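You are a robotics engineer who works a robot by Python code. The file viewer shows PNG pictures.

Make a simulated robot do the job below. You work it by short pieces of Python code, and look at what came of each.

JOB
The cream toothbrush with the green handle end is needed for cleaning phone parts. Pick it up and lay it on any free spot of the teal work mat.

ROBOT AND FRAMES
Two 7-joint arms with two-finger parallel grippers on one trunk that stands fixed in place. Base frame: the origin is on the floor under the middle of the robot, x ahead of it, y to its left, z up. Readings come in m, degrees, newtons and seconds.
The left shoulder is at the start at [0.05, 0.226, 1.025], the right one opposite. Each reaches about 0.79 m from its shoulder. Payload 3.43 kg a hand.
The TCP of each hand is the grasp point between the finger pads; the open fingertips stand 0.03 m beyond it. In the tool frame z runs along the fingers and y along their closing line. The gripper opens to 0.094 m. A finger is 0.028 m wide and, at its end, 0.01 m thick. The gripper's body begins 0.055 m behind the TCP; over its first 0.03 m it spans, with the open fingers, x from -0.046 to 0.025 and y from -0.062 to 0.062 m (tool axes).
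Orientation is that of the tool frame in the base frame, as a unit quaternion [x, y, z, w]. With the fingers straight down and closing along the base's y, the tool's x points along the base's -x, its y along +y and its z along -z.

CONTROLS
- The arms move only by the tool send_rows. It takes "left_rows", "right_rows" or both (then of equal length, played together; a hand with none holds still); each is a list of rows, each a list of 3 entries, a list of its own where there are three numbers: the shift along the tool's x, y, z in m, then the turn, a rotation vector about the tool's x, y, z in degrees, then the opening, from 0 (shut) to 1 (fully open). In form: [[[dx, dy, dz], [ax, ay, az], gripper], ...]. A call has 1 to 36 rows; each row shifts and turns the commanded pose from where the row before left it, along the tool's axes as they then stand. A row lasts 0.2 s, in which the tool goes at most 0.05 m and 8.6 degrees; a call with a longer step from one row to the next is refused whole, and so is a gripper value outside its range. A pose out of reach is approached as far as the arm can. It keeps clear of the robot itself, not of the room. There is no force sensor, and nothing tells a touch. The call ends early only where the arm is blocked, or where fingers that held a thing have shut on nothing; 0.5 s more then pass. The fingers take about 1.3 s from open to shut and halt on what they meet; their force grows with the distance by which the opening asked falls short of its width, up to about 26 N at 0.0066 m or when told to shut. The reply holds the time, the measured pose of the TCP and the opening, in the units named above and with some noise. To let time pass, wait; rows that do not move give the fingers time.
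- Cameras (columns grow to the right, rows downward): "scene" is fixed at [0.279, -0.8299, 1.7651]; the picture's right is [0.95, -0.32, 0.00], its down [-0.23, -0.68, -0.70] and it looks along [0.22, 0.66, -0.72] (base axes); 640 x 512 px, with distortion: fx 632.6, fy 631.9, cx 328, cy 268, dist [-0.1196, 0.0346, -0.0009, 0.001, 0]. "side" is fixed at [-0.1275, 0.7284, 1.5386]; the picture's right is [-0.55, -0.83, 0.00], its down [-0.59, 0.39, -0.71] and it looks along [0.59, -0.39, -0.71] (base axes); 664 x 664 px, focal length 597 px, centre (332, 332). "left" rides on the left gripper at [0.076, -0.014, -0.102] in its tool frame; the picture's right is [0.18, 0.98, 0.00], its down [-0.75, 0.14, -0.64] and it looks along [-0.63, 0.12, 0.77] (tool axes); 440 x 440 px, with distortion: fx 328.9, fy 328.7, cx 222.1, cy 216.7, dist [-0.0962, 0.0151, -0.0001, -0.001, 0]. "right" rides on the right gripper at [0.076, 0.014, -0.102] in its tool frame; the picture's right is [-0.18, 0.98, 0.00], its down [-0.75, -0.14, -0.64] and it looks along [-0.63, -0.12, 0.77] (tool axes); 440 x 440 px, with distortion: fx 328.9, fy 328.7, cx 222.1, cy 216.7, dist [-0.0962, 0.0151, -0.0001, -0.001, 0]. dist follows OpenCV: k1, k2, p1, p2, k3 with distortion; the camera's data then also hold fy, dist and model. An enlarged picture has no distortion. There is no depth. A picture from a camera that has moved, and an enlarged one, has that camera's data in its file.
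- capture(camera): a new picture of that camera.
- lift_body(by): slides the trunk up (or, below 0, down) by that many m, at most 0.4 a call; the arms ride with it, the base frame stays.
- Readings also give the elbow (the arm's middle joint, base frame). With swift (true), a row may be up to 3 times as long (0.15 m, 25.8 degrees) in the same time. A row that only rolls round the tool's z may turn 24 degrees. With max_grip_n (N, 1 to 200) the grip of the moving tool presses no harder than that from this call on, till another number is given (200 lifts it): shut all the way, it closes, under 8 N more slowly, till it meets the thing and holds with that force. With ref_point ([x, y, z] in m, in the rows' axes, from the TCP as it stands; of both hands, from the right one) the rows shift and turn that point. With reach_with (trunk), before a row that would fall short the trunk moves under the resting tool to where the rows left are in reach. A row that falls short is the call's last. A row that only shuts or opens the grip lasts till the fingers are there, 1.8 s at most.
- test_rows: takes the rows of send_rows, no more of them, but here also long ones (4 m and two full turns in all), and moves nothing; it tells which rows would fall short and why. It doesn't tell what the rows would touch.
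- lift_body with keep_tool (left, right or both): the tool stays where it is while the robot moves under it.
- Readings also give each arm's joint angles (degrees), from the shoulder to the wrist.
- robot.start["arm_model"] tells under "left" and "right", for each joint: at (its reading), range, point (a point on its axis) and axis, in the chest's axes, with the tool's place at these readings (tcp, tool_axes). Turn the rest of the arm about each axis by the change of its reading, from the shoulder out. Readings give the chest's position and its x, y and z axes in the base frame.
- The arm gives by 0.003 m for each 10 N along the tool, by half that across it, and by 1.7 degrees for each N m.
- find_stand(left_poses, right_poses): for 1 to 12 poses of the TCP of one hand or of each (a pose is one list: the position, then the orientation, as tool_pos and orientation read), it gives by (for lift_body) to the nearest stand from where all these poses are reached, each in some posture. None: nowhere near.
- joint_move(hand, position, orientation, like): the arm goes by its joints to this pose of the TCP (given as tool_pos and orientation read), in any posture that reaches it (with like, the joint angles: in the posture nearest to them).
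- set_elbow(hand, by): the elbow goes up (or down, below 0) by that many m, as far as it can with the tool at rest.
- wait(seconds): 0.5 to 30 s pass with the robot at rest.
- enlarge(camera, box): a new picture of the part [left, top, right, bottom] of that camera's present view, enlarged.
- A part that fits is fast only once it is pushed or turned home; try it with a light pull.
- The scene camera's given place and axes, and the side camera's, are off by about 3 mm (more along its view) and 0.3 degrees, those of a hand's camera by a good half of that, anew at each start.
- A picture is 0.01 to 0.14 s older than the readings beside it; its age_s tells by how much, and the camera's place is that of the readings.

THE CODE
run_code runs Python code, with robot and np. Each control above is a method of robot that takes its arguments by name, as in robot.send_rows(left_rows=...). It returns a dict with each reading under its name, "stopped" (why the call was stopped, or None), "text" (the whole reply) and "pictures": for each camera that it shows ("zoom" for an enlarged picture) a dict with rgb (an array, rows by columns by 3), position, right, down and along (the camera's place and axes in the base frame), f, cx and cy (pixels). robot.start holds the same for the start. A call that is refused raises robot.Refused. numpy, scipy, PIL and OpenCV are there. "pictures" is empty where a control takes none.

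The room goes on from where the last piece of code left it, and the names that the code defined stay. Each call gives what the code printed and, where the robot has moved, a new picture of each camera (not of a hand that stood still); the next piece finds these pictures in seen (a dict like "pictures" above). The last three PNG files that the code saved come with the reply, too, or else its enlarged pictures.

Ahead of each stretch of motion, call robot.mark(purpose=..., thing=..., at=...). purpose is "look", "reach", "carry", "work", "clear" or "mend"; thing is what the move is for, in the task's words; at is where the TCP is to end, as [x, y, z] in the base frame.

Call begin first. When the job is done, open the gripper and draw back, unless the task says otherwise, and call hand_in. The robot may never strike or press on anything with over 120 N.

Request:
begin()

```text
The code runs in /workdir/runs/start0.
clock: 0.0
left_tool_pos: [0.4857, 0.2404, 0.9332]
left_orientation: [0.0, 1.0, 0.0, 0.0]
left_grip_width: 0.094
left_joint angles: [81.4, 42.4, -59.0, 91.3, 83.6, -115.2, 45.8]
left_elbow: [0.2847, 0.4176, 0.9997]
right_tool_pos: [0.4397, -0.1692, 0.9004]
right_orientation: [0.0, 1.0, 0.0, 0.0]
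right_grip_width: 0.0942
right_joint angles: [80.4, 39.4, -65.0, 103.7, -93.0, 110.0, -117.8]
right_elbow: [0.2933, -0.4059, 0.992]
trunk travel left (down, up): [-0.052, 0.215]
chest position: [-0.0007, -0.0001, 1.0243]
chest axes: [[1.0, -0.0002, 0.0], [0.0002, 1.0, 0.0], [0.0, 0.0, 1.0]]
at 0 s; pictures: scene, right, left, side
```

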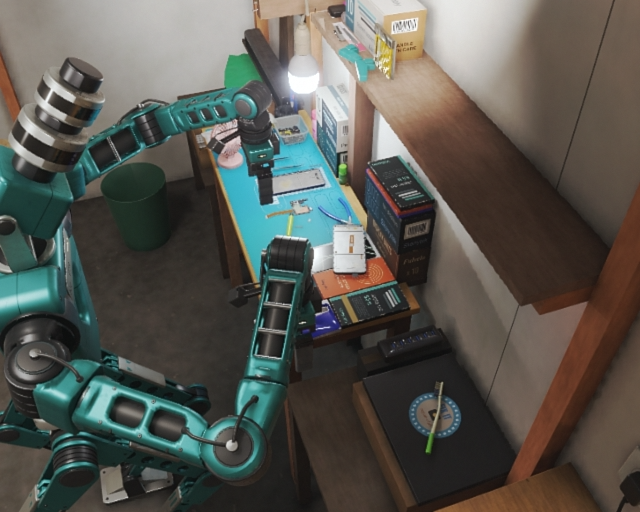

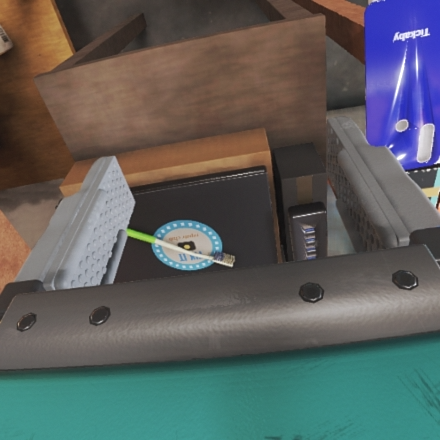

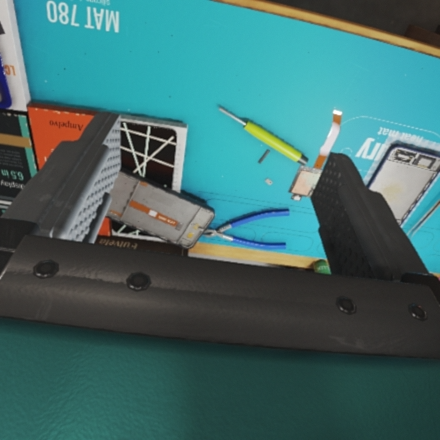

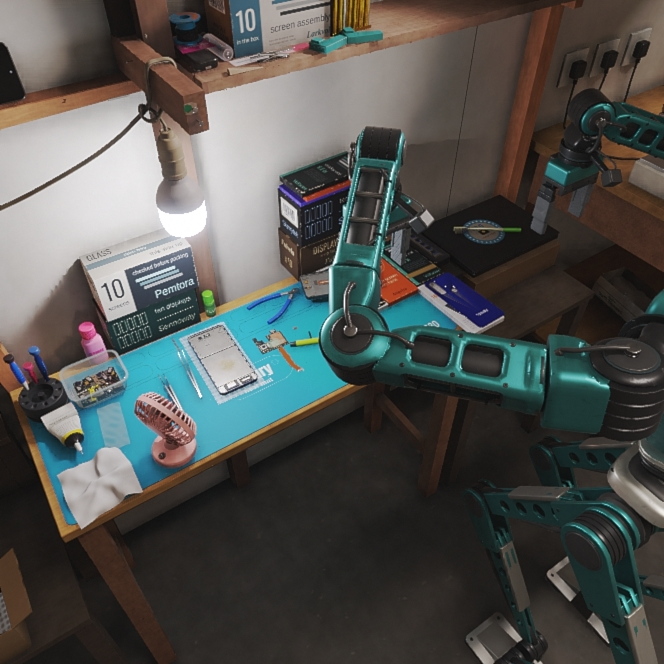

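```python
import cv2
from PIL import Image
S=robot.start
print(S.keys())
for k,p in S['pictures'].items():
    print(k,{a:b for a,b in p.items() if a!='rgb'})
print(S['arm_model'])
z1=robot.enlarge(camera='scene',box=[370,350,500,480])
z2=robot.enlarge(camera='side',box=[430,180,560,290])
z3=robot.enlarge(camera='right',box=[110,170,270,300])
for i,z in enumerate([z1,z2,z3]):
    p=z['pictures']['zoom']; print({a:b for a,b in p.items() if a!='rgb'},p['rgb'].shape)
    Image.fromarray(p['rgb']).save(f'z{i}.png')
```

```text
dict_keys(['stopped', 'text', 'clock', 'left_tool_pos', 'left_orientation', 'left_grip_width', 'left_joint angles', 'left_elbow', 'right_tool_pos', 'right_orientation', 'right_grip_width', 'right_joint angles', 'right_elbow', 'trunk travel left (down, up)', 'chest position', 'chest axes', 'pictures', 'arm_model'])
scene {'position': array([ 0.279 , -0.8299,  1.7651]), 'right': array([ 0.9475, -0.3197,  0.    ]), 'down': array([-0.2295, -0.6801, -0.6962]), 'along': array([ 0.2226,  0.6597, -0.7178]), 'f': 632.6, 'cx': 328.0, 'cy': 268.0, 'fy': 631.9, 'dist': array([-0.1196,  0.0346, -0.0009,  0.001 ,  0.    ]), 'model': 'radial', 'age_s': 0.108}
right {'position': array([ 0.3642, -0.1544,  1.0041]), 'right': array([1.841e-01, 9.829e-01, 9.000e-04]), 'down': array([ 0.7525, -0.1416,  0.6432]), 'along': array([ 0.6324, -0.1178, -0.7657]), 'f': 328.9, 'cx': 222.1, 'cy': 216.7, 'fy': 328.7, 'dist': array([-0.0962,  0.0151, -0.0001, -0.001 ,  0.    ]), 'model': 'radial', 'age_s': 0.093}
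left {'position': array([0.4101, 0.226 , 1.0352]), 'right': array([-1.843e-01,  9.828e-01,  6.000e-04]), 'down': array([0.7544, 0.1412, 0.641 ]), 'along': array([ 0.6299,  0.1186, -0.7675]), 'f': 328.9, 'cx': 222.1, 'cy': 216.7, 'fy': 328.7, 'dist': array([-0.0962,  0.0151, -0.0001, -0.001 ,  0.    ]), 'model': 'radial', 'age_s': 0.105}
side {'position': array([-0.1275,  0.7284,  1.5386]), 'right': array([-0.552 , -0.8339,  0.    ]), 'down': array([-0.5894,  0.3901, -0.7074]), 'along': array([ 0.5899, -0.3905, -0.7068]), 'f': 597.1, 'cx': 332.0, 'cy': 332.0, 'age_s': 0.122}
{'left': {'at': [81.4, 42.4, -59.0, 91.31, 83.63, -115.17, 45.79], 'range': [[-66.0, 170.0], [-23.0, 147.0], [-147.0, 147.0], [2.0, 144.0], [-164.0, 164.0], [-115.0, 115.0], [-172.0, 172.0]], 'point': [[0.05, 0.1612, 0.0], [0.05, 0.2256, 0.0], [0.1165, 0.2871, -0.0101], [0.2848, 0.4178, -0.0251], [0.3591, 0.37, 0.0129], [0.4854, 0.2404, 0.0979], [0.4854, 0.2404, 0.0429]], 'axis': [[0.0, -1.0, 0.0], [0.1496, 0.0, 0.9887], [-0.7302, -0.6743, 0.1105], [0.2152, -0.3804, -0.8995], [-0.6317, 0.6482, -0.4252], [-0.7163, -0.6978, 0.0004], [0.0003, 0.0003, 1.0]], 'slides': [False, False, False, False, False, False, False], 'tcp': [0.4853, 0.2404, -0.0921], 'tool_axes': [[-1.0, -0.0007, 0.0003], [-0.0007, 1.0, -0.0003], [-0.0003, -0.0003, -1.0]]}, 'right': {'at': [80.43, 39.43, -65.03, 103.71, -92.97, 109.97, -117.85], 'range': [[-66.0, 170.0], [-23.0, 147.0], [-147.0, 147.0], [2.0, 144.0], [-164.0, 164.0], [-115.0, 115.0], [-172.0, 172.0]], 'point': [[0.05, -0.1612, 0.0], [0.05, -0.2256, 0.0], [0.1194, -0.2835, -0.0117], [0.2941, -0.4046, -0.0326], [0.3533, -0.3355, -0.0014], [0.4411, -0.1694, 0.0669], [0.4411, -0.1694, 0.0119]], 'axis': [[0.0, -1.0, 0.0], [-0.1662, 0.0, -0.9861], [0.7616, -0.6352, -0.1284], [-0.1137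, -0.326, 0.9385], [0.4394, 0.8307, 0.3418], [-0.884, 0.4675, 0.0001], [0.0, 0.0003, -1.0]], 'slides': [False, False, False, False, False, False, False], 'tcp': [0.4411, -0.1693, -0.1231], 'tool_axes': [[-1.0, 0.0004, 0.0], [0.0004, 1.0, 0.0003], [0.0, 0.0003, -1.0]]}}
{'position': array([ 0.279 , -0.8299,  1.7651]), 'right': array([ 0.9475, -0.3197,  0.    ]), 'down': array([-0.2295, -0.6801, -0.6962]), 'along': array([ 0.2226,  0.6597, -0.7178]), 'f': 2401.4, 'cx': -93.7, 'cy': -312.6, 'age_s': 0.108} (512, 640, 3)
{'position': array([-0.1275,  0.7284,  1.5386]), 'right': array([-0.552 , -0.8339,  0.    ]), 'down': array([-0.5894,  0.3901, -0.7074]), 'along': array([ 0.5899, -0.3905, -0.7068]), 'f': 3049.7, 'cx': -500.6, 'cy': 827.4, 'age_s': 0.122} (664, 664, 3)
{'position': array([ 0.3642, -0.1544,  1.0041]), 'right': array([1.841e-01, 9.829e-01, 9.000e-04]), 'down': array([ 0.7525, -0.1416,  0.6432]), 'along': array([ 0.6324, -0.1178, -0.7657]), 'f': 891.7, 'cx': 308.8, 'cy': 169.0, 'age_s': 0.093} (440, 440, 3)
at 0 s; pictures: z0.png, z1.png, z2.png
```

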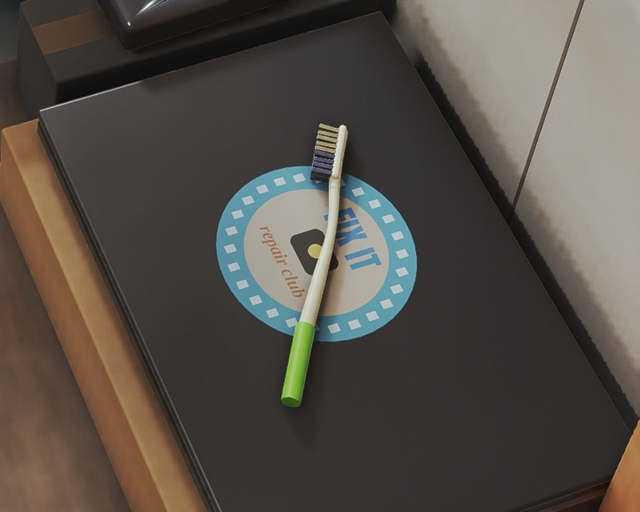

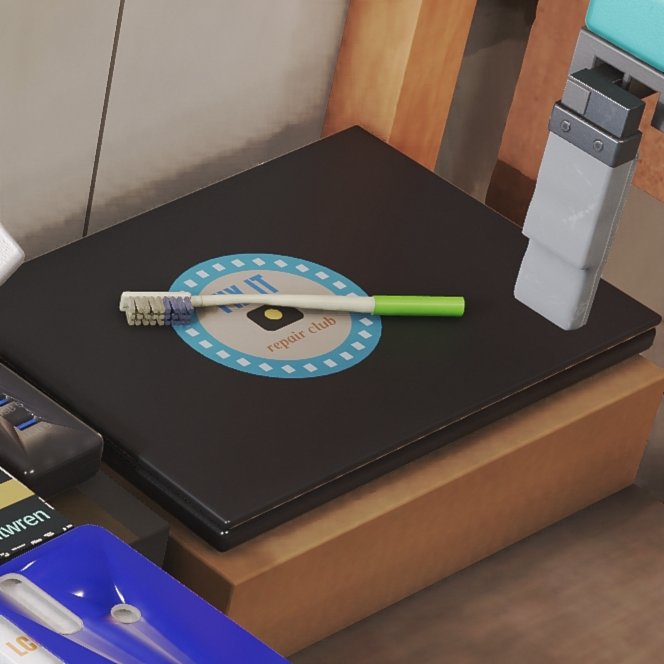

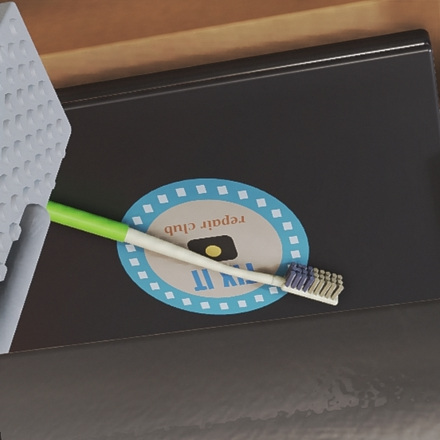

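```python
from scipy.spatial.transform import Rotation as R
def ray(p,uv):
    fy=p.get('fy',p['f'])
    K=np.array([[p['f'],0,p['cx']],[0,fy,p['cy']],[0,0,1.]])
    if 'dist' in p:
        xy=cv2.undistortPoints(np.array([[uv]],float),K,np.array(p['dist']))[0,0]
    else: xy=np.array([(uv[0]-p['cx'])/p['f'],(uv[1]-p['cy'])/fy])
    d=xy[0]*p['right']+xy[1]*p['down']+p['along']
    return np.array(p['position']),d/np.linalg.norm(d)
def tri(*obs):
    A=np.zeros((3,3));b=np.zeros(3);rs=[]
    for p,uv in obs:
        o,d=ray(p,uv);M=np.eye(3)-np.outer(d,d);A+=M;b+=M@o;rs.append((o,M))
    x=np.linalg.solve(A,b)
    return x.round(4),[round(float(np.linalg.norm(M@(x-o))),4) for o,M in rs]
def onz(p,uv,z):
    o,d=ray(p,uv);return (o+d*(z-o[2])/d[2]).round(4)
def proj(p,X):
    X=np.atleast_2d(X)-p['position']
    c=np.stack([X@p['right'],X@p['down'],X@p['along']],1)
    K=np.array([[p['f'],0,p['cx']],[0,p.get('fy',p['f']),p['cy']],[0,0,1.]])
    return cv2.projectPoints(c,np.zeros(3),np.zeros(3),K,np.array(p.get('dist',np.zeros(5)),float))[0][:,0]
Z=[z['pictures']['zoom'] for z in (z1,z2,z3)]
print('yellow dot',tri((Z[0],(315,251)),(Z[1],(273,314)),(Z[2],(213,251))))
print('yellow dot',tri((Z[0],(315,251)),(Z[1],(273,314))))
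print('green/cream',tri((Z[0],(307,323)),(Z[1],(374,305)),(Z[2],(127,235))))
print('green end',tri((Z[0],(291,402)),(Z[1],(464,306))))
print('head tip',tri((Z[0],(343,126)),(Z[1],(121,298)),(Z[2],(337,302))))
print('neck',tri((Z[0],(336,181)),(Z[1],(197,301)),(Z[2],(279,282))))
print('laptop corner near left',tri((Z[0],(40,110)),(Z[1],(225,524)),(Z[2],(426,35))))
print('laptop corner far', onz(Z[0],(380,12),0.58))
P=S['pictures']
z4=robot.enlarge(camera='scene',box=[200,120,420,340])
z5=robot.enlarge(camera='side',box=[170,220,520,480])
z6=robot.enlarge(camera='left',box=[0,0,440,300])
for i,z in enumerate([z4,z5,z6]):
    p=z['pictures']['zoom']; Z.append(p)
    Image.fromarray(p['rgb']).save(f'z{i}.png')
```

```text
yellow dot (array([ 0.694 , -0.27  ,  0.6601]), [0.0013, 0.0005, 0.0018])
yellow dot (array([ 0.6935, -0.2704,  0.6593]), [0.0004, 0.0004])
green/cream (array([ 0.6687, -0.3099,  0.6657]), [0.0005, 0.002, 0.0019])
green end (array([ 0.6427, -0.347 ,  0.6648]), [0.0004, 0.0004])
head tip (array([ 0.7382, -0.209 ,  0.6678]), [0.0011, 0.001, 0.002])
neck (array([ 0.7184, -0.2389,  0.6665]), [0.001, 0.0022, 0.002])
laptop corner near left (array([ 0.5876, -0.141 ,  0.6558]), [0.0015, 0.0018, 0.0033])
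laptop corner far [ 0.8315 -0.0932  0.58  ]
at 0 s; pictures: z0.png, z1.png, z2.png
```

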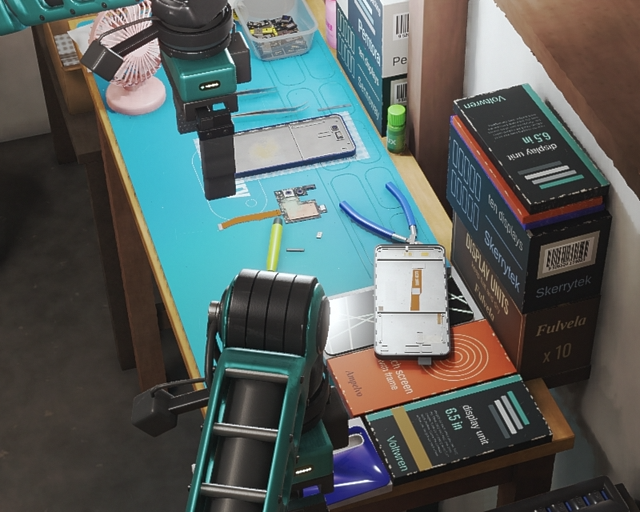

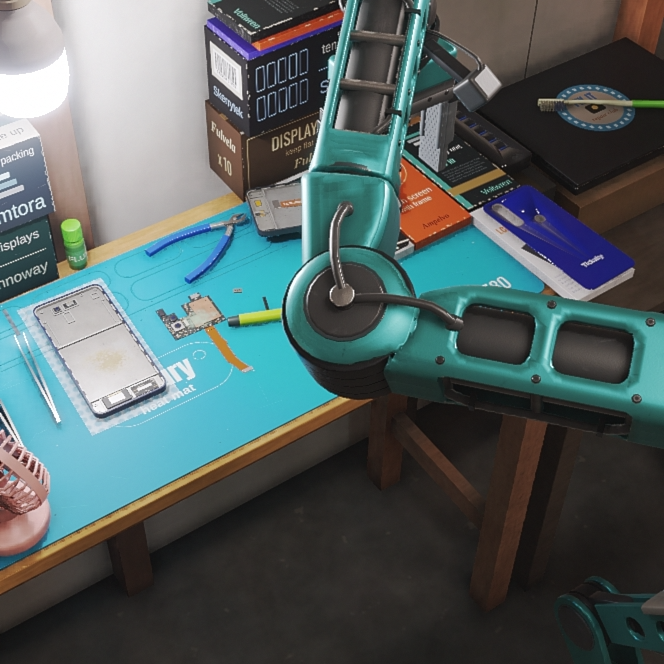

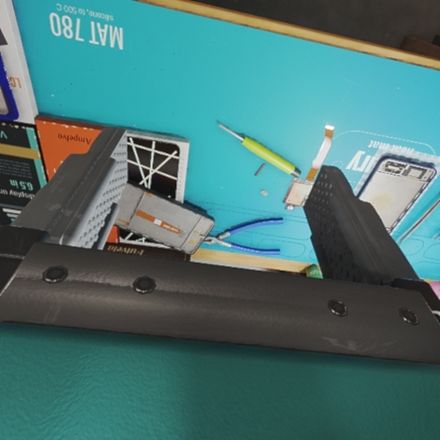

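```python
print('ribbon tip',tri((Z[3],(221,227)),(Z[4],(246,370)),(Z[5],(330,127))))
print('small nut',tri((Z[3],(319,235)),(Z[4],(238,291)),(Z[5],(264,193))))
print('plier tip1',tri((Z[3],(342,204)),(Z[4],(188,280)),(Z[5],(282,221))))
print('plier tip2',tri((Z[3],(388,185)),(Z[4],(148,253)),(Z[5],(280,253))))
zm=tri((Z[3],(319,235)),(Z[4],(238,291)),(Z[5],(264,193)))[0][2]
for n,uv in dict(sd_tip=(219,123),sd_end=(298,174),mat_front1=(140,2),mat_front2=(439,72),mat_right1=(20,0),mat_right2=(37,115),orange=(37,118),glass=(190,143),text=(85,35)).items():
    print(n,onz(Z[5],uv,zm))
# rectified top-down views
def rect(p,z,x0,x1,y0,y1,s=1000):
    xs=np.arange(x1,x0,-1/s);ys=np.arange(y1,y0,-1/s)
    X,Y=np.meshgrid(xs,ys,indexing='ij')
    uv=proj(p,np.stack([X.ravel(),Y.ravel(),np.full(X.size,z)],1)).reshape(X.shape+(2,)).astype(np.float32)
    im=cv2.remap(p['rgb'],uv[...,0],uv[...,1],cv2.INTER_LINEAR)
    for x in np.arange(np.ceil(x0*20)/20,x1,0.05):
        r=int((x1-x)*s);cv2.line(im,(0,r),(im.shape[1],r),(255,255,0),1);cv2.putText(im,f'{x:.2f}',(0,r-2),0,0.4,(255,255,0))
    for y in np.arange(np.ceil(y0*20)/20,y1,0.05):
        c=int((y1-y)*s);cv2.line(im,(c,0),(c,im.shape[0]),(255,255,0),1);cv2.putText(im,f'{y:.2f}',(c+2,12),0,0.4,(255,255,0))
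    return im
for k in ['scene','side','left']:
    Image.fromarray(rect(P[k],zm,0.3,0.9,-0.25,0.65)).save(k+'_r.png')
```

```text
ribbon tip (array([0.5196, 0.3716, 0.7009]), [0.0012, 0.0013, 0.001])
small nut (array([0.618 , 0.3219, 0.7027]), [0.0012, 0.0007, 0.0007])
plier tip1 (array([0.657 , 0.3591, 0.7066]), [0.0013, 0.0013, 0.0002])
plier tip2 (array([0.7173, 0.3748, 0.7069]), [0.0022, 0.0013, 0.001])
sd_tip [0.537  0.2473 0.7027]
sd_end [0.5829 0.3569 0.7027]
mat_front1 [0.4425 0.1586 0.7027]
mat_front2 [0.4446 0.4564 0.7027]
mat_right1 [0.4606 0.0542 0.7027]
mat_right2 [0.5651 0.0485 0.7027]
orange [0.5686 0.0478 0.7027]
glass [0.5667 0.2181 0.7027]
text [0.4774 0.1081 0.7027]
at 0 s; pictures: scene_r.png, side_r.png, left_r.png
```

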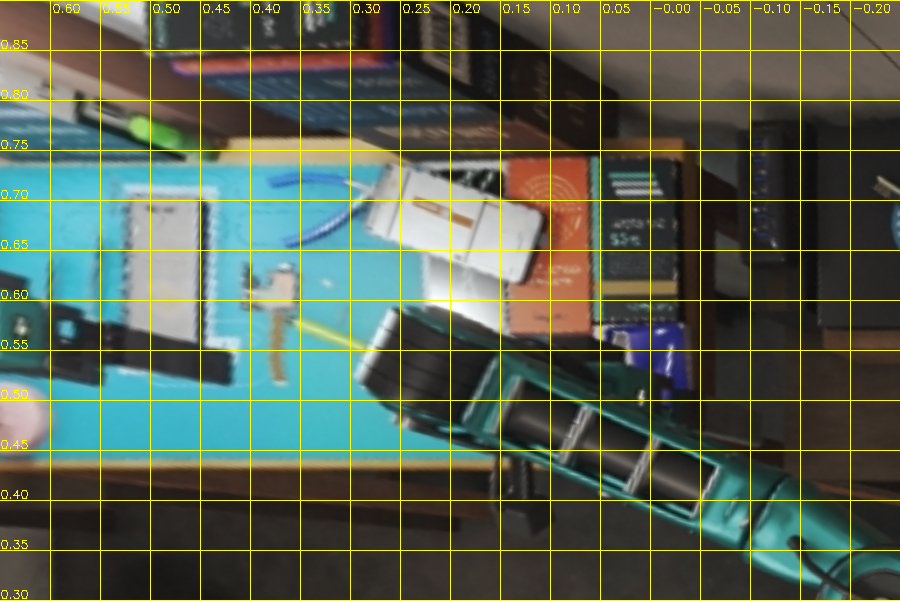

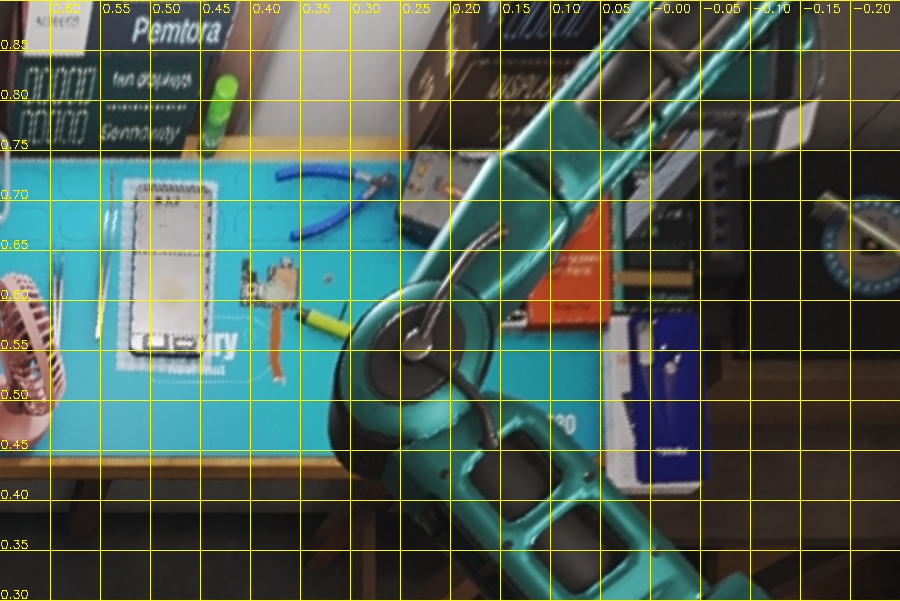

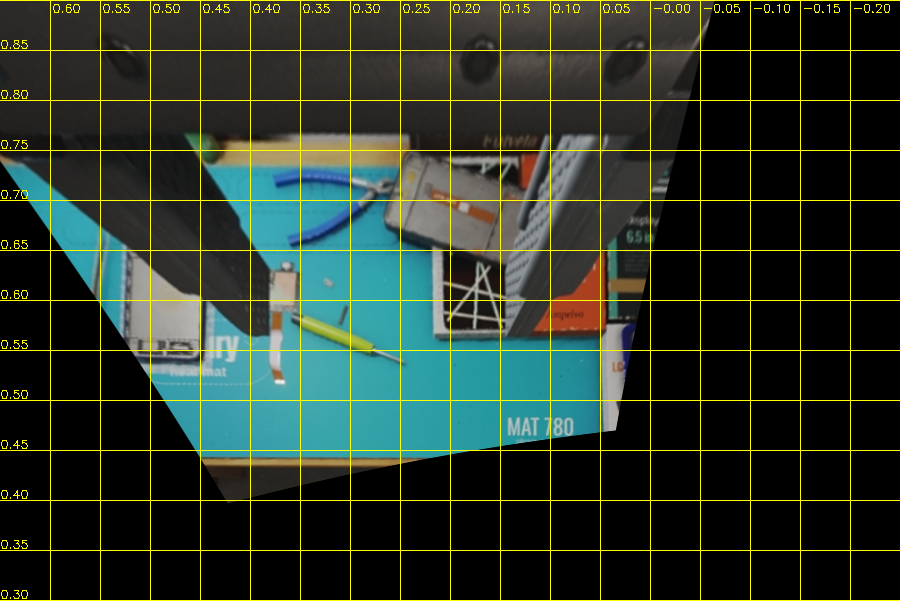

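```python
print('bulb',tri((P['scene'],(303,76)),(P['side'],(182,212))))
print('shelf near right corner guess')
print('teal thing on shelf',tri((P['scene'],(362,78)),(P['side'],(381,37))))
for z in (1.15,1.2,1.25): print(z,onz(P['scene'],(521,302),z),onz(P['scene'],(360,85),z),onz(P['side'],(205,83),z),onz(P['side'],(540,3),z))
for z in (0.7,0.75,0.8,0.85): print('desk',z,onz(P['scene'],(570,463),z),onz(P['scene'],(436,511),z),onz(P['side'],(533,135),z),onz(P['right'],(57,0),z),onz(P['right'],(75,55),z))
g0=np.array([0.6427,-0.347,0.6648]); g1=np.array([0.6687,-0.3099,0.6657])
a=g1-g0;a[2]=0;a/=np.linalg.norm(a);print(a,np.degrees(np.arctan2(a[1],a[0])))
def ori(head_deg,t,s=0):
    # tool x toward the head; t: wrist leans toward green end; s: lean about brush axis (wrist toward the robot)
    h=np.radians(head_deg);ax=np.array([np.cos(h),np.sin(h),0]);zz=np.array([0,0,-1.]);yy=np.cross(zz,ax)
    R0=R.from_matrix(np.stack([ax,yy,zz],1))
    return R.from_rotvec(-ax*np.radians(s))*R0*R.from_euler('y',t,degrees=True)
for d in (0.0,0.015):
  for t in (10,20,25,30):
    for s in (0,4,8,12):
        Rg=ori(55,t,s); c=g1+a*d
        pos=c-Rg.apply([-0.006,0,0.027])
        w=pos-Rg.apply([0,0,0.19])
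        r=robot.find_stand(right_poses=[list(pos)+list(Rg.as_quat())])
        print(d,t,s,pos.round(3),w.round(3),round(np.linalg.norm(w-[0.05,-0.226,1.024]),3),round(np.linalg.norm(w-[0.05,-0.226,0.974]),3),r['text'][:100].replace('\n',' | '))
```

```text
bulb (array([0.6605, 0.4868, 1.0126]), [0.0006, 0.0006])
shelf near right corner guess
teal thing on shelf (array([0.6609, 0.1139, 1.2019]), [0.0003, 0.0003])
1.15 [ 0.6878 -0.4034  1.15  ] [0.6833 0.1774 1.15  ] [0.7719 0.3738 1.15  ] [ 0.758  -0.3698  1.15  ]
1.2 [ 0.6546 -0.438   1.2   ] [0.6504 0.0956 1.2   ] [0.6562 0.4194 1.2   ] [ 0.644  -0.2285  1.2   ]
1.25 [ 0.6213 -0.4727  1.25  ] [0.6175 0.0137 1.25  ] [0.5404 0.465  1.25  ] [ 0.5301 -0.0872  1.25  ]
desk 0.7 [ 0.8715 -0.4694  0.7   ] [ 0.5986 -0.4682  0.7   ] [ 0.9328 -0.6886  0.7   ] [ 0.365  -0.2902  0.7   ] [ 0.4087 -0.294   0.7   ]
desk 0.75 [ 0.8437 -0.4863  0.75  ] [ 0.5836 -0.4852  0.75  ] [ 0.8695 -0.6041  0.75  ] [ 0.3649 -0.2679  0.75  ] [ 0.4014 -0.2711  0.75  ]
desk 0.8 [ 0.8159 -0.5032  0.8   ] [ 0.5686 -0.5022  0.8   ] [ 0.8063 -0.5196  0.8   ] [ 0.3647 -0.2456  0.8   ] [ 0.394  -0.2481  0.8   ]
desk 0.85 [ 0.7881 -0.5202  0.85  ] [ 0.5536 -0.5192  0.85  ] [ 0.7431 -0.4351  0.85  ] [ 0.3646 -0.2232  0.85  ] [ 0.3867 -0.2252  0.85  ]
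[0.57390669 0.8189207  0.        ] 54.9768971031273
0.0 10 0 [ 0.669 -0.309  0.693] [ 0.65  -0.336  0.88 ] 0.627 0.618 by: None
0.0 10 4 [ 0.668 -0.308  0.693] [ 0.638 -0.327  0.88 ] 0.614 0.604 by: None
0.0 10 8 [ 0.666 -0.307  0.693] [ 0.626 -0.319  0.878] 0.601 0.591 by: None
0.0 10 12 [ 0.665 -0.306  0.693] [ 0.614 -0.31   0.876] 0.589 0.579 by: None
0.0 20 0 [ 0.667 -0.313  0.693] [ 0.629 -0.366  0.872] 0.615 0.605 by: None
0.0 20 4 [ 0.665 -0.312  0.693] [ 0.618 -0.358  0.871] 0.602 0.592 by: None
0.0 20 8 [ 0.664 -0.311  0.693] [ 0.606 -0.35   0.87 ] 0.59 0.579 by: None
0.0 20 12 [ 0.662 -0.31   0.693] [ 0.594 -0.342  0.867] 0.578 0.567 by: None
0.0 25 0 [ 0.665 -0.315  0.693] [ 0.619 -0.381  0.865] 0.611 0.6 by: None
0.0 25 4 [ 0.664 -0.314  0.693] [ 0.608 -0.373  0.864] 0.598 0.587 by: None
0.0 25 8 [ 0.662 -0.313  0.692] [ 0.597 -0.365  0.863] 0.586 0.575 by: None
0.0 25 12 [ 0.661 -0.312  0.692] [ 0.585 -0.357  0.861] 0.575 0.563 by: None
0.0 30 0 [ 0.664 -0.317  0.692] [ 0.609 -0.395  0.857] 0.608 0.596 by: None
0.0 30 4 [ 0.662 -0.316  0.692] [ 0.599 -0.387  0.856] 0.596 0.584 by: None
0.0 30 8 [ 0.661 -0.315  0.692] [ 0.588 -0.379  0.855] 0.584 0.572 by: None
0.0 30 12 [ 0.659 -0.314  0.692] [ 0.577 -0.372  0.852] 0.573 0.56 by: None
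0.015 10 0 [ 0.678 -0.297  0.693] [ 0.659 -0.324  0.88 ] 0.633 0.624 by: None
0.015 10 4 [ 0.676 -0.296  0.693] [ 0.647 -0.315  0.88 ] 0.62 0.611 by: None
0.015 10 8 [ 0.675 -0.294  0.693] [ 0.635 -0.307  0.878] 0.608 0.598 by: None
0.015 10 12 [ 0.673 -0.293  0.693] [ 0.623 -0.298  0.876] 0.596 0.585 by: None
0.015 20 0 [ 0.675 -0.301  0.693] [ 0.638 -0.354  0.872] 0.621 0.61 by: None
0.015 20 4 [ 0.674 -0.299  0.693] [ 0.626 -0.346  0.871] 0.608 0.597 by: None
0.015 20 8 [ 0.672 -0.298  0.693] [ 0.614 -0.337  0.87 ] 0.596 0.585 by: None
0.015 20 12 [ 0.671 -0.297  0.693] [ 0.603 -0.329  0.867] 0.584 0.573 by: None
0.015 25 0 [ 0.674 -0.303  0.693] [ 0.628 -0.368  0.865] 0.616 0.605 by: None
0.015 25 4 [ 0.672 -0.301  0.693] [ 0.616 -0.36   0.864] 0.604 0.592 by: None
0.015 25 8 [ 0.671 -0.3    0.692] [ 0.605 -0.352  0.863] 0.592 0.58 by: None
0.015 25 12 [ 0.669 -0.299  0.692] [ 0.594 -0.345  0.861] 0.58 0.568 by: None
0.015 30 0 [ 0.673 -0.304  0.692] [ 0.618 -0.382  0.857] 0.612 0.601 by: None
0.015 30 4 [ 0.671 -0.303  0.692] [ 0.607 -0.375  0.856] 0.601 0.589 by: None
0.015 30 8 [ 0.67  -0.302  0.692] [ 0.596 -0.367  0.855] 0.589 0.577 by: None
0.015 30 12 [ 0.668 -0.301  0.692] [ 0.586 -0.359  0.852] 0.578 0.565 by: None
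at 0 s; pictures: scene, side
```

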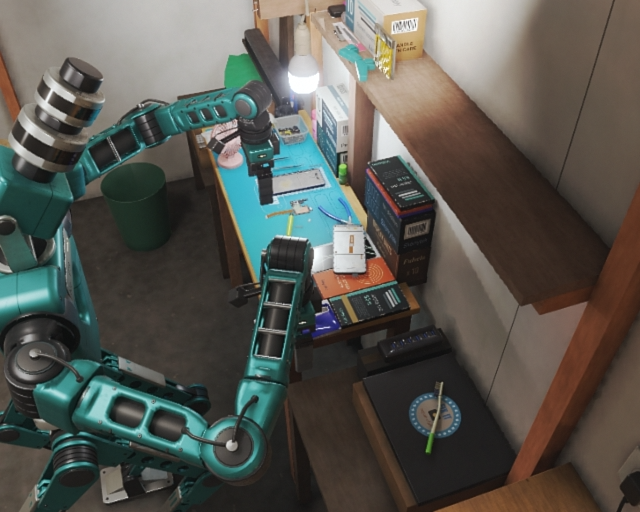

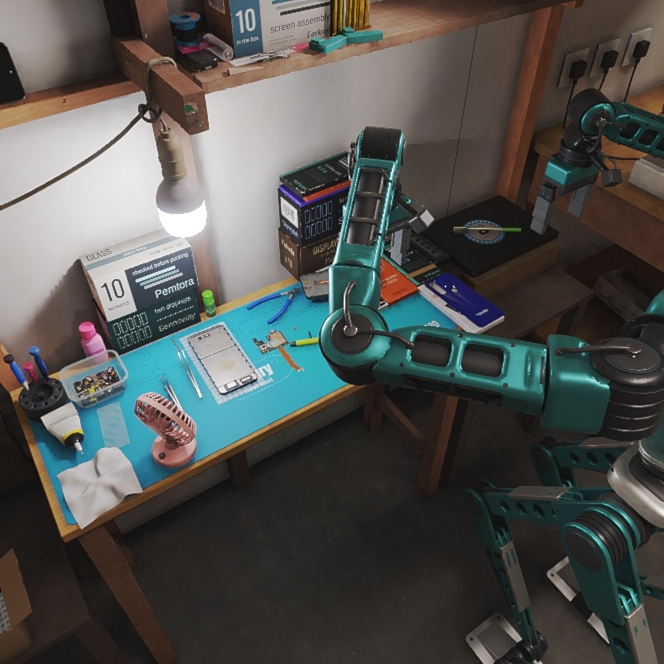

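```python
cur=S
p0=np.array(S['right_tool_pos']);R0=R.from_quat(S['right_orientation'])
def rows_from(p,Rr,poses):
    rows=[]
    for q,Rq,g in poses:
        rows.append([[float(v) for v in Rr.inv().apply(q-p)],[float(v) for v in (Rr.inv()*Rq).as_rotvec(degrees=True)],float(g)])
        p,Rr=q,Rq
    return rows
print(robot.find_stand(right_poses=[list(p0)+list(R0.as_quat())])['text'])
for t,s in ((25,12),(30,8),(25,25)):
    Rg=ori(55,t,s);pos=g1-Rg.apply([-0.006,0,0.027])
    print(Rg.as_matrix().round(2))
    r=robot.test_rows(right_rows=rows_from(p0,R0,[(pos,Rg,0.4)]))
    print(t,s,r['text'])
```

```text
by: 0.0
[[ 0.45  0.8   0.4 ]
 [ 0.79 -0.56  0.24]
 [ 0.41  0.21 -0.89]]
25 12 every row is in reach
[[ 0.44  0.81  0.39]
 [ 0.75 -0.57  0.34]
 [ 0.5   0.14 -0.86]]
30 8 every row is in reach
[[ 0.37  0.74  0.56]
 [ 0.84 -0.52  0.13]
 [ 0.38  0.42 -0.82]]
25 25 every row is in reach
at 0 s; pictures: scene, side
```

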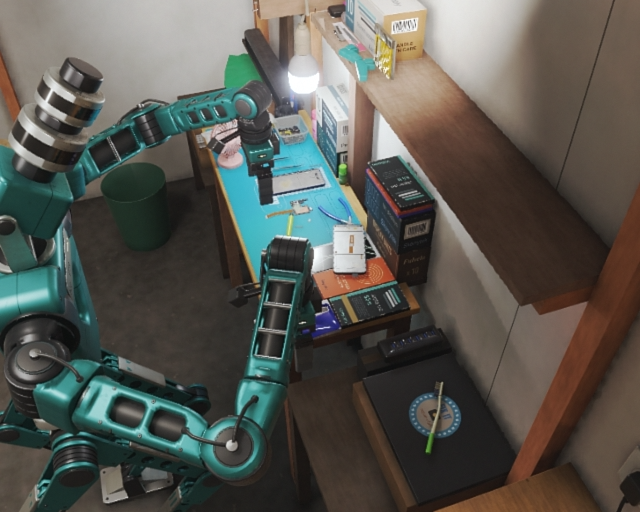

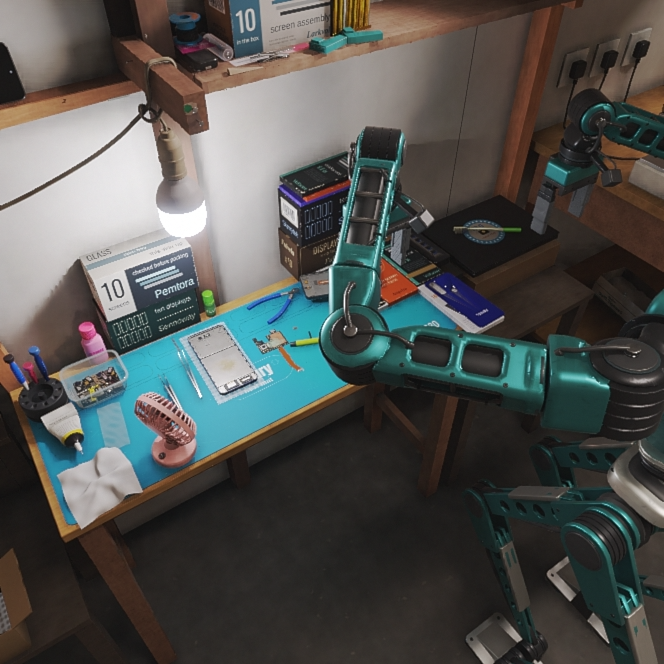

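```python
for d in (0.0,0.012):
  for t in (15,20,25,30):
    for s in (0,3,6,9):
        Rg=ori(55,t,s);pos=g1+a*d-Rg.apply([-0.006,0,0.027])
        r=robot.test_rows(right_rows=rows_from(p0,R0,[(pos,Rg,0.4)]))
        w=pos-Rg.apply([0,0,0.19])
        print(d,t,s,round(np.linalg.norm(w-[0.05,-0.226,1.024]),3),r['text'][:330].replace('\n',' | '))
def fk(side,q,chest=np.array([0,0,1.0243])):
    m=S['arm_model'][side];pts=[np.array(x) for x in m['point']]+[np.array(m['tcp'])];ax=[np.array(x) for x in m['axis']];T=np.array(m['tool_axes']).T
    for i in range(7):
        r=R.from_rotvec(ax[i]/np.linalg.norm(ax[i])*np.radians(q[i]-m['at'][i]))
        for j in range(i+1,8): pts[j]=pts[i]+r.apply(pts[j]-pts[i])
        for j in range(i+1,7): ax[j]=r.apply(ax[j])
        T=r.as_matrix()@T
    return np.array(pts)+chest,T
q=list(S['right_joint angles'])
for e in (2,10,20,30,40,50):
    q[3]=e;pts,_=fk('right',q);print(e,np.linalg.norm(pts[5]-pts[1]))
```

```text
0.0 15 0 0.621 right hand would fall short: row 1 (row 1: the arm is stretched; short by 0.031 m and 11.0 degrees; no clear posture reaches the last pose from here; it does with the tool turned by [6.0, -29.0, -5.0] degrees about the base axes; with reach_with the robot looks for a place from which the rows are in reach)
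0.0 15 3 0.611 right hand would fall short: row 1 (row 1: joint 4 at its end (1 is at the shoulder); short by 0.018 m and 6.0 degrees; no clear posture reaches the last pose from here; it does with the tool turned by [6.0, -29.0, -4.0] degrees about the base axes; with reach_with the robot looks for a place from which the rows are in reach)
0.0 15 6 0.601 right hand would fall short: row 1 (row 1: the arm is stretched; short by 0.004 m and 1.0 degrees; the last pose is in reach with the trunk moved by -0.05 m; with reach_with the robot looks for a place from which the rows are in reach)
0.0 15 9 0.592 every row is in reach
0.0 20 0 0.615 right hand would fall short: row 1 (row 1: the arm is stretched; short by 0.025 m and 8.0 degrees; no clear posture reaches the last pose from here; it does with the tool turned by [6.0, -28.0, -7.0] degrees about the base axes; with reach_with the robot looks for a place from which the rows are in reach)
0.0 20 3 0.606 right hand would fall short: row 1 (row 1: the arm is stretched; short by 0.011 m and 4.0 degrees; the last pose is in reach with the trunk moved by -0.05 m; with reach_with the robot looks for a place from which the rows are in reach)
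0.0 20 6 0.596 every row is in reach
0.0 20 9 0.587 every row is in reach
0.0 25 0 0.611 right hand would fall short: row 1 (row 1: the arm is stretched; short by 0.02 m and 7.0 degrees; no clear posture reaches the last pose from here; it does with the tool turned by [6.0, -28.0, -9.0] degrees about the base axes; with reach_with the robot looks for a place from which the rows are in reach)
0.0 25 3 0.602 right hand would fall short: row 1 (row 1: joint 4 at its end (1 is at the shoulder); short by 0.005 m and 1.0 degrees; the last pose is in reach with the trunk moved by -0.05 m; with reach_with the robot looks for a place from which the rows are in reach)
0.0 25 6 0.592 every row is in reach
0.0 25 9 0.583 every row is in reach
0.0 30 0 0.608 right hand would fall short: row 1 (row 1: the arm is stretched; short by 0.016 m and 5.0 degrees; the last pose is in reach with the trunk moved by -0.05 m; with reach_with the robot looks for a place from which the rows are in reach)
0.0 30 3 0.599 every row is in reach
0.0 30 6 0.59 every row is in reach
0.0 30 9 0.581 every row is in reach
0.012 15 0 0.625 right hand would fall short: row 1 (row 1: the arm is stretched; short by 0.037 m and 13.0 degrees; no clear posture reaches the last pose from here; it does with the tool turned by [-17.0, -24.0, -8.0] degrees about the base axes; with reach_with the robot looks for a place from which the rows are in reach)
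0.012 15 3 0.616 right hand would fall short: row 1 (row 1: the arm is stretched; short by 0.024 m and 8.0 degrees; no clear posture reaches the last pose from here; it does with the tool turned by [6.0, -29.0, -4.0] degrees about the base axes; with reach_with the robot looks for a place from which the rows are in reach)
0.012 15 6 0.606 right hand would fall short: row 1 (row 1: the arm is stretched; short by 0.011 m and 3.0 degrees; the last pose is in reach with the trunk moved by -0.05 m; with reach_with the robot looks for a place from which the rows are in reach)
0.012 15 9 0.597 every row is in reach
0.012 20 0 0.62 right hand would fall short: row 1 (row 1: the arm is stretched; short by 0.031 m and 11.0 degrees; no clear posture reaches the last pose from here; it does with the tool turned by [6.0, -28.0, -7.0] degrees about the base axes; with reach_with the robot looks for a place from which the rows are in reach)
0.012 20 3 0.61 right hand would fall short: row 1 (row 1: joint 4 at its end (1 is at the shoulder); short by 0.017 m and 6.0 degrees; no clear posture reaches the last pose from here; it does with the tool turned by [6.0, -29.0, -6.0] degrees about the base axes; with reach_with the robot looks for a place from which the rows are in reach)
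0.012 20 6 0.601 right hand would fall short: row 1 (row 1: the arm is stretched; short by 0.004 m and 1.0 degrees; the last pose is in reach with the trunk moved by -0.05 m; with reach_with the robot looks for a place from which the rows are in reach)
0.012 20 9 0.592 every row is in reach
0.012 25 0 0.615 right hand would fall short: row 1 (row 1: joint 4 at its end (1 is at the shoulder); short by 0.026 m and 8.0 degrees; no clear posture reaches the last pose from here; it does with the tool turned by [6.0, -28.0, -9.0] degrees about the base axes; with reach_with the robot looks for a place from which the rows are in reach)
0.012 25 3 0.606 right hand would fall short: row 1 (row 1: the arm is stretched; short by 0.012 m and 4.0 degrees; the last pose is in reach with the trunk moved by -0.05 m; with reach_with the robot looks for a place from which the rows are in reach)
0.012 25 6 0.597 every row is in reach
0.012 25 9 0.588 every row is in reach
0.012 30 0 0.611 right hand would fall short: row 1 (row 1: joint 4 at its end (1 is at the shoulder); short by 0.022 m and 7.0 degrees; no clear posture reaches the last pose from here; it does with the tool turned by [-15.0, -21.0, -15.0] degrees about the base axes; with reach_with the robot looks for a place from which the rows are in reach)
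0.012 30 3 0.603 right hand would fall short: row 1 (row 1: the arm is stretched; short by 0.007 m and 2.0 degrees; the last pose is in reach with the trunk moved by -0.05 m; with reach_with the robot looks for a place from which the rows are in reach)
0.012 30 6 0.594 every row is in reach
0.012 30 9 0.585 every row is in reach
2 0.5983850085876684
10 0.5989890520078827
20 0.5956424731421495
30 0.5877639346676831
40 0.5754134477944667
50 0.5586850925225912
at 0 s; pictures: scene, side
```

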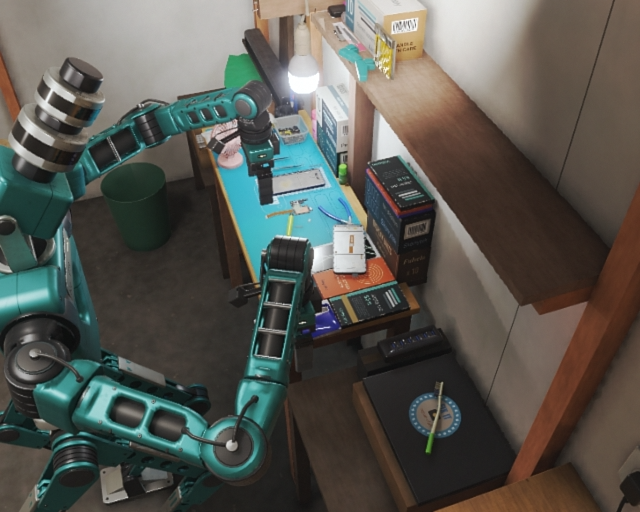

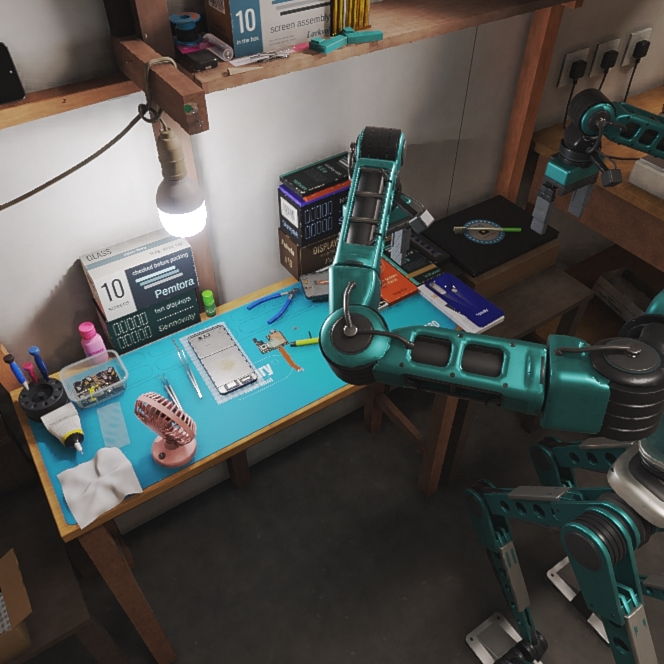

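```python
from scipy.spatial.transform import Slerp
zl=0.6598
Rg=ori(55,24,3.5)
corner=g1-a*0.009; corner[2]=zl+0.0022
pg=corner-Rg.apply([-0.014,0,0.03])
pre=pg+np.array([-0.006,-0.008,0.04])
print(pg,pre,np.linalg.norm(pg-Rg.apply([0,0,0.19])-[0.05,-0.226,0.974]))
robot.mark(purpose='reach',thing='cream toothbrush with the green handle end',at=[float(v) for v in pg])
cur=robot.lift_body(by=-0.05);print(cur['text'])
def pose(c): return np.array(c['right_tool_pos']),R.from_quat(c['right_orientation'])
def ease(n,ramp=3):
    v=np.array([min(1,(i+0.7)/ramp,(n-i-0.3)/ramp) for i in range(n)]);return np.cumsum(v)/v.sum()
p0,R0=pose(cur)
sl=Slerp([0,1],R.concatenate([R0,Rg]))
poses=[]
for u in np.clip(ease(19),0,1):
    p=p0+(pre-p0)*u; p[2]=p0[2]+(pre[2]-p0[2])*u**1.8
    poses.append((p,sl(u),1+(0.33-1)*u))
rows=rows_from(p0,R0,poses)
print(max(np.linalg.norm(r[1]) for r in rows))
t=robot.test_rows(right_rows=rows)['text'];print(t)
if 'every row' in t:
    cur=robot.send_rows(right_rows=rows);print(cur['text'])
    cmd=(pre,Rg)
    pm,Rm=pose(cur);print(pm-pre,(Rg.inv()*Rm).as_rotvec(degrees=True))
```

```text
[ 0.66221654 -0.31562995  0.69503894] [ 0.65621654 -0.32362995  0.73503894] 0.5877567141882911
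clock: 1.2
left_tool_pos: [0.4848, 0.2406, 0.8832]
left_orientation: [0.0, 1.0, 0.0, 0.0]
left_grip_width: 0.094
left_joint angles: [81.2, 42.3, -58.8, 91.3, 83.5, -115.3, 45.8]
left_elbow: [0.2846, 0.4197, 0.947]
right_tool_pos: [0.4412, -0.1693, 0.8516]
right_orientation: [0.0, 1.0, 0.0, 0.0]
right_grip_width: 0.0942
right_joint angles: [80.3, 39.4, -64.9, 103.8, -93.1, 110.0, -117.8]
right_elbow: [0.2933, -0.4056, 0.941]
trunk travel left (down, up): [-0.002, 0.265]
chest position: [0.0001, -0.0005, 0.9758]
chest axes: [[1.0, 0.0, 0.0], [0.0, 1.0, 0.0], [0.0, 0.0, 1.0]]
7.658680948929204
every row is in reach
clock: 5.4
left_tool_pos: [0.4857, 0.2399, 0.8824]
left_orientation: [0.0, 1.0, 0.0, 0.0]
left_grip_width: 0.094
left_joint angles: [81.2, 42.3, -58.8, 91.3, 83.5, -115.3, 45.8]
left_elbow: [0.2838, 0.4148, 0.9503]
right_tool_pos: [0.6574, -0.3217, 0.7355]
right_orientation: [0.864, 0.457, 0.198, -0.071]
right_grip_width: 0.0312
right_joint angles: [76.2, 32.8, -68.2, 37.6, -90.6, 72.4, -55.9]
right_elbow: [0.3087, -0.376, 0.9166]
right joints allow a turn about the tool's z of: [220.0, -110.0]
trunk travel left (down, up): [-0.002, 0.265]
chest position: [-0.0003, 0.0001, 0.9752]
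chest axes: [[1.0, 0.0, 0.0], [0.0, 1.0, -0.0001], [0.0, 0.0001, 1.0]]
[0.00118346 0.00192995 0.00046106] [0.15950305 0.07524169 0.02856535]
at 5 s; pictures: scene, right, left, side
```

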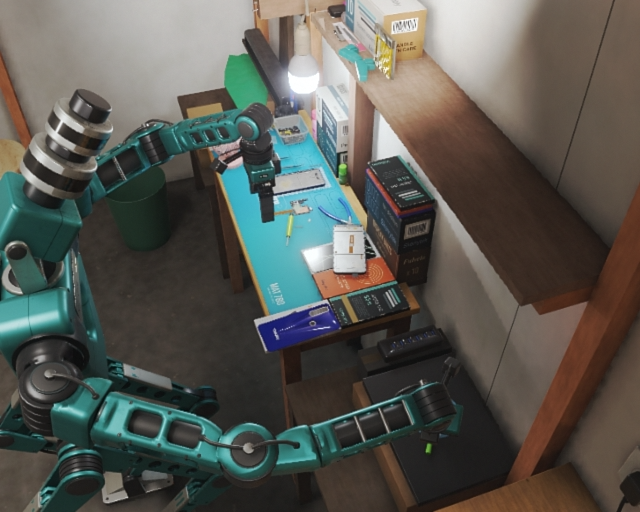

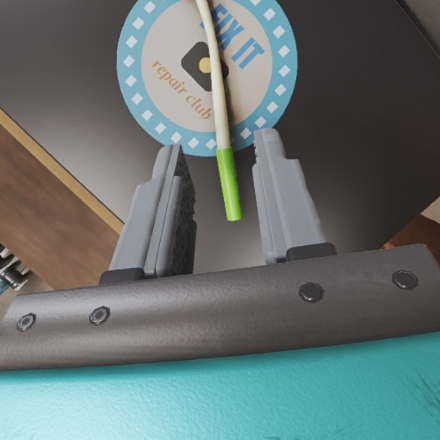

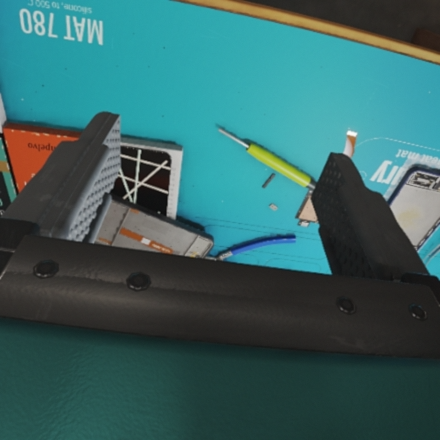

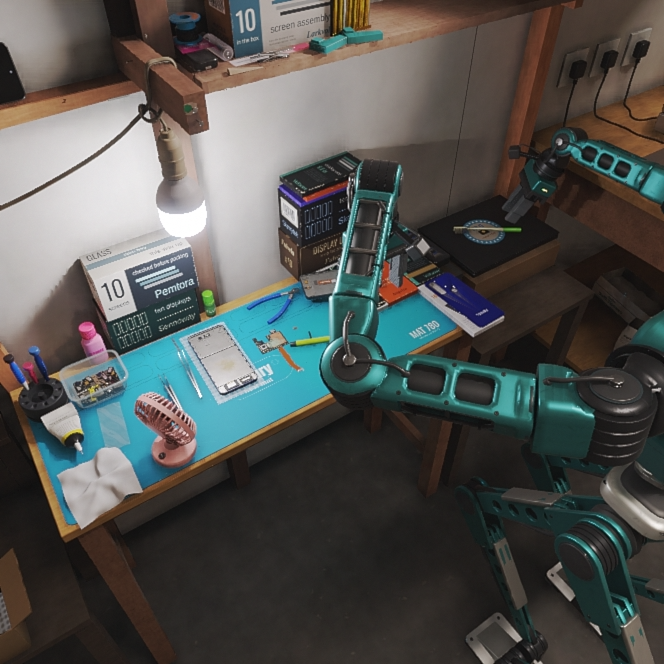

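```python
e1=robot.enlarge(camera='right',box=[100,0,340,240]);e2=robot.enlarge(camera='side',box=[445,160,555,270])
E1=e1['pictures']['zoom'];E2=e2['pictures']['zoom']
print(e1['text'])
pm,Rm=pose(cur)
def draw(p,pts,col=(255,0,0)):
    im=p['rgb'].copy();k=2 if im.shape[0]<500 else 1
    im=cv2.resize(im,None,fx=k,fy=k,interpolation=cv2.INTER_CUBIC)
    for u in proj(p,np.array(pts)): cv2.circle(im,(int(round((u[0]+.5)*k-.5)),int(round((u[1]+.5)*k-.5))),2,col,-1)
    return im
w=cur['right_grip_width']/2
tips=[pm+Rm.apply([x,s*y,0.03]) for x in(-0.014,0.014) for s in(-1,1) for y in (w,w+0.01)]
pts=tips+[g0,g1,[0.694,-0.27,0.66]]
Image.fromarray(draw(E1,pts)).save('a.png');Image.fromarray(draw(E2,pts)).save('b.png')
```

```text
1.73 times; it has an f, cx and cy of its own
at 5 s; pictures: a.png, b.png
```

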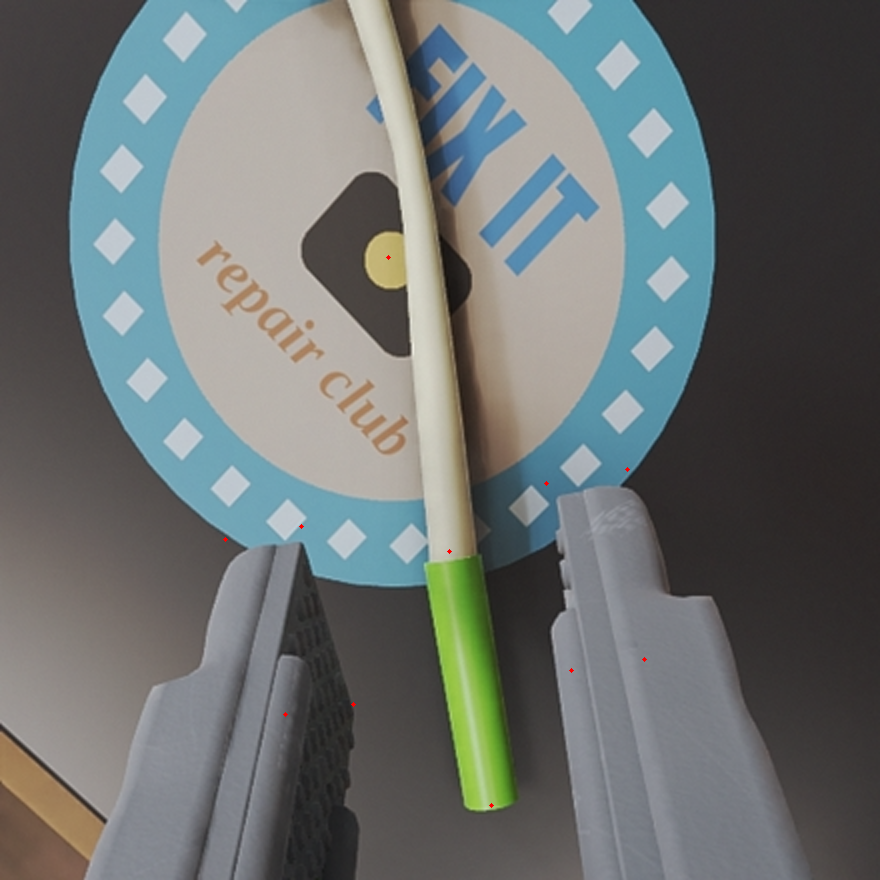

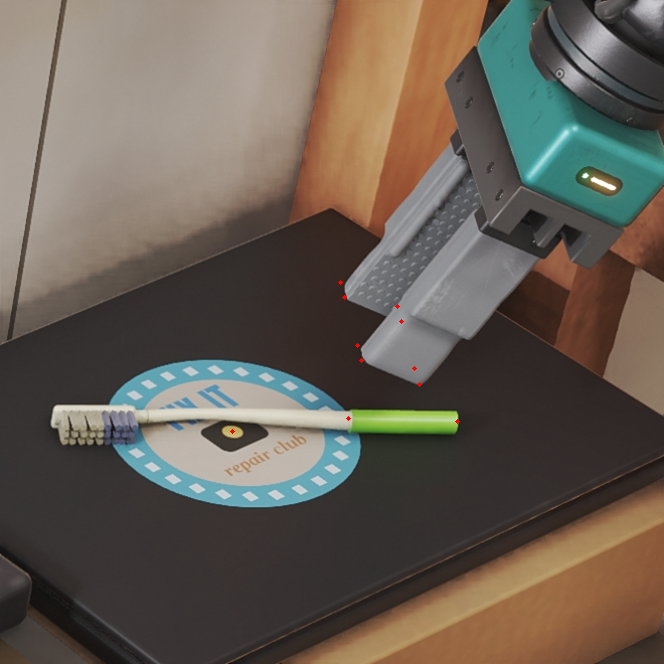

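```python
h=lambda u,v:((u+.5)/2-.5,(v+.5)/2-.5)
print('dot',tri((Z[0],(315,251)),(E2,(232,432)),(Z[2],(213,251)),(E1,h(391,260))))
print('dot side+hand',tri((E2,(232,432)),(E1,h(391,260))))
print('dot hand+hand',tri((Z[2],(213,251)),(E1,h(391,260))))
print('dot scene+hand',tri((Z[0],(315,251)),(E1,h(391,260))))
print('g1',tri((Z[0],(307,325)),(E2,(351,420)),(Z[2],(127,235)),(E1,h(453,558))))
print('g1 side+hand',tri((E2,(351,420)),(E1,h(453,558))))
print('g0 side+hand',tri((E2,(458,422)),(E1,h(491,803))))
print(onz(E1,h(426,563),0.665),onz(E1,h(481,556),0.665))
print(onz(E1,h(463,805),0.665),onz(E1,h(518,798),0.665))
```

```text
dot (array([ 0.6941, -0.2701,  0.6598]), [0.0012, 0.0005, 0.0019, 0.0005])
dot side+hand (array([ 0.6941, -0.2705,  0.6591]), [0.0, 0.0])
dot hand+hand (array([ 0.6945, -0.2699,  0.6611]), [0.001, 0.001])
dot scene+hand (array([ 0.694 , -0.27  ,  0.6577]), [0.0003, 0.0003])
g1 (array([ 0.6687, -0.3106,  0.6654]), [0.0005, 0.0013, 0.0023, 0.0008])
g1 side+hand (array([ 0.6681, -0.3114,  0.6645]), [0.0002, 0.0002])
g0 side+hand (array([ 0.6427, -0.347 ,  0.6645]), [0.0003, 0.0003])
[ 0.6645 -0.3086  0.665 ] [ 0.6719 -0.3143  0.665 ]
[ 0.6392 -0.3434  0.665 ] [ 0.6471 -0.3493  0.665 ]
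at 5 s; pictures: none, as the robot has not moved
```

```python
def camavg(n=8,cam='right'):
    ps=[robot.capture(camera=cam) for _ in range(n)]
    pp=np.array([p['pictures'][cam]['position'] for p in ps])
    return ps,pp
ps,pp=camavg()
print(ps[0].keys());print(pp, E1['position'],seen['right']['position'])
print(pp.mean(0)-Rm.apply([0.076,0.014,-0.102]),pm,pre)
```

```text
dict_keys(['stopped', 'text', 'taken', 'pictures'])
[[ 0.6791 -0.3034  0.861 ]
 [ 0.6791 -0.3034  0.861 ]
 [ 0.6791 -0.3034  0.861 ]
 [ 0.6791 -0.3034  0.861 ]
 [ 0.6791 -0.3034  0.861 ]
 [ 0.6791 -0.3034  0.861 ]
 [ 0.6791 -0.3034  0.861 ]
 [ 0.6791 -0.3034  0.861 ]] [ 0.6791 -0.3034  0.861 ] [ 0.6791 -0.3034  0.861 ]
[ 0.65765656 -0.32230917  0.73626579] [ 0.6574 -0.3217  0.7355] [ 0.65621654 -0.32362995  0.73503894]
at 5 s; pictures: none, as the robot has not moved
```

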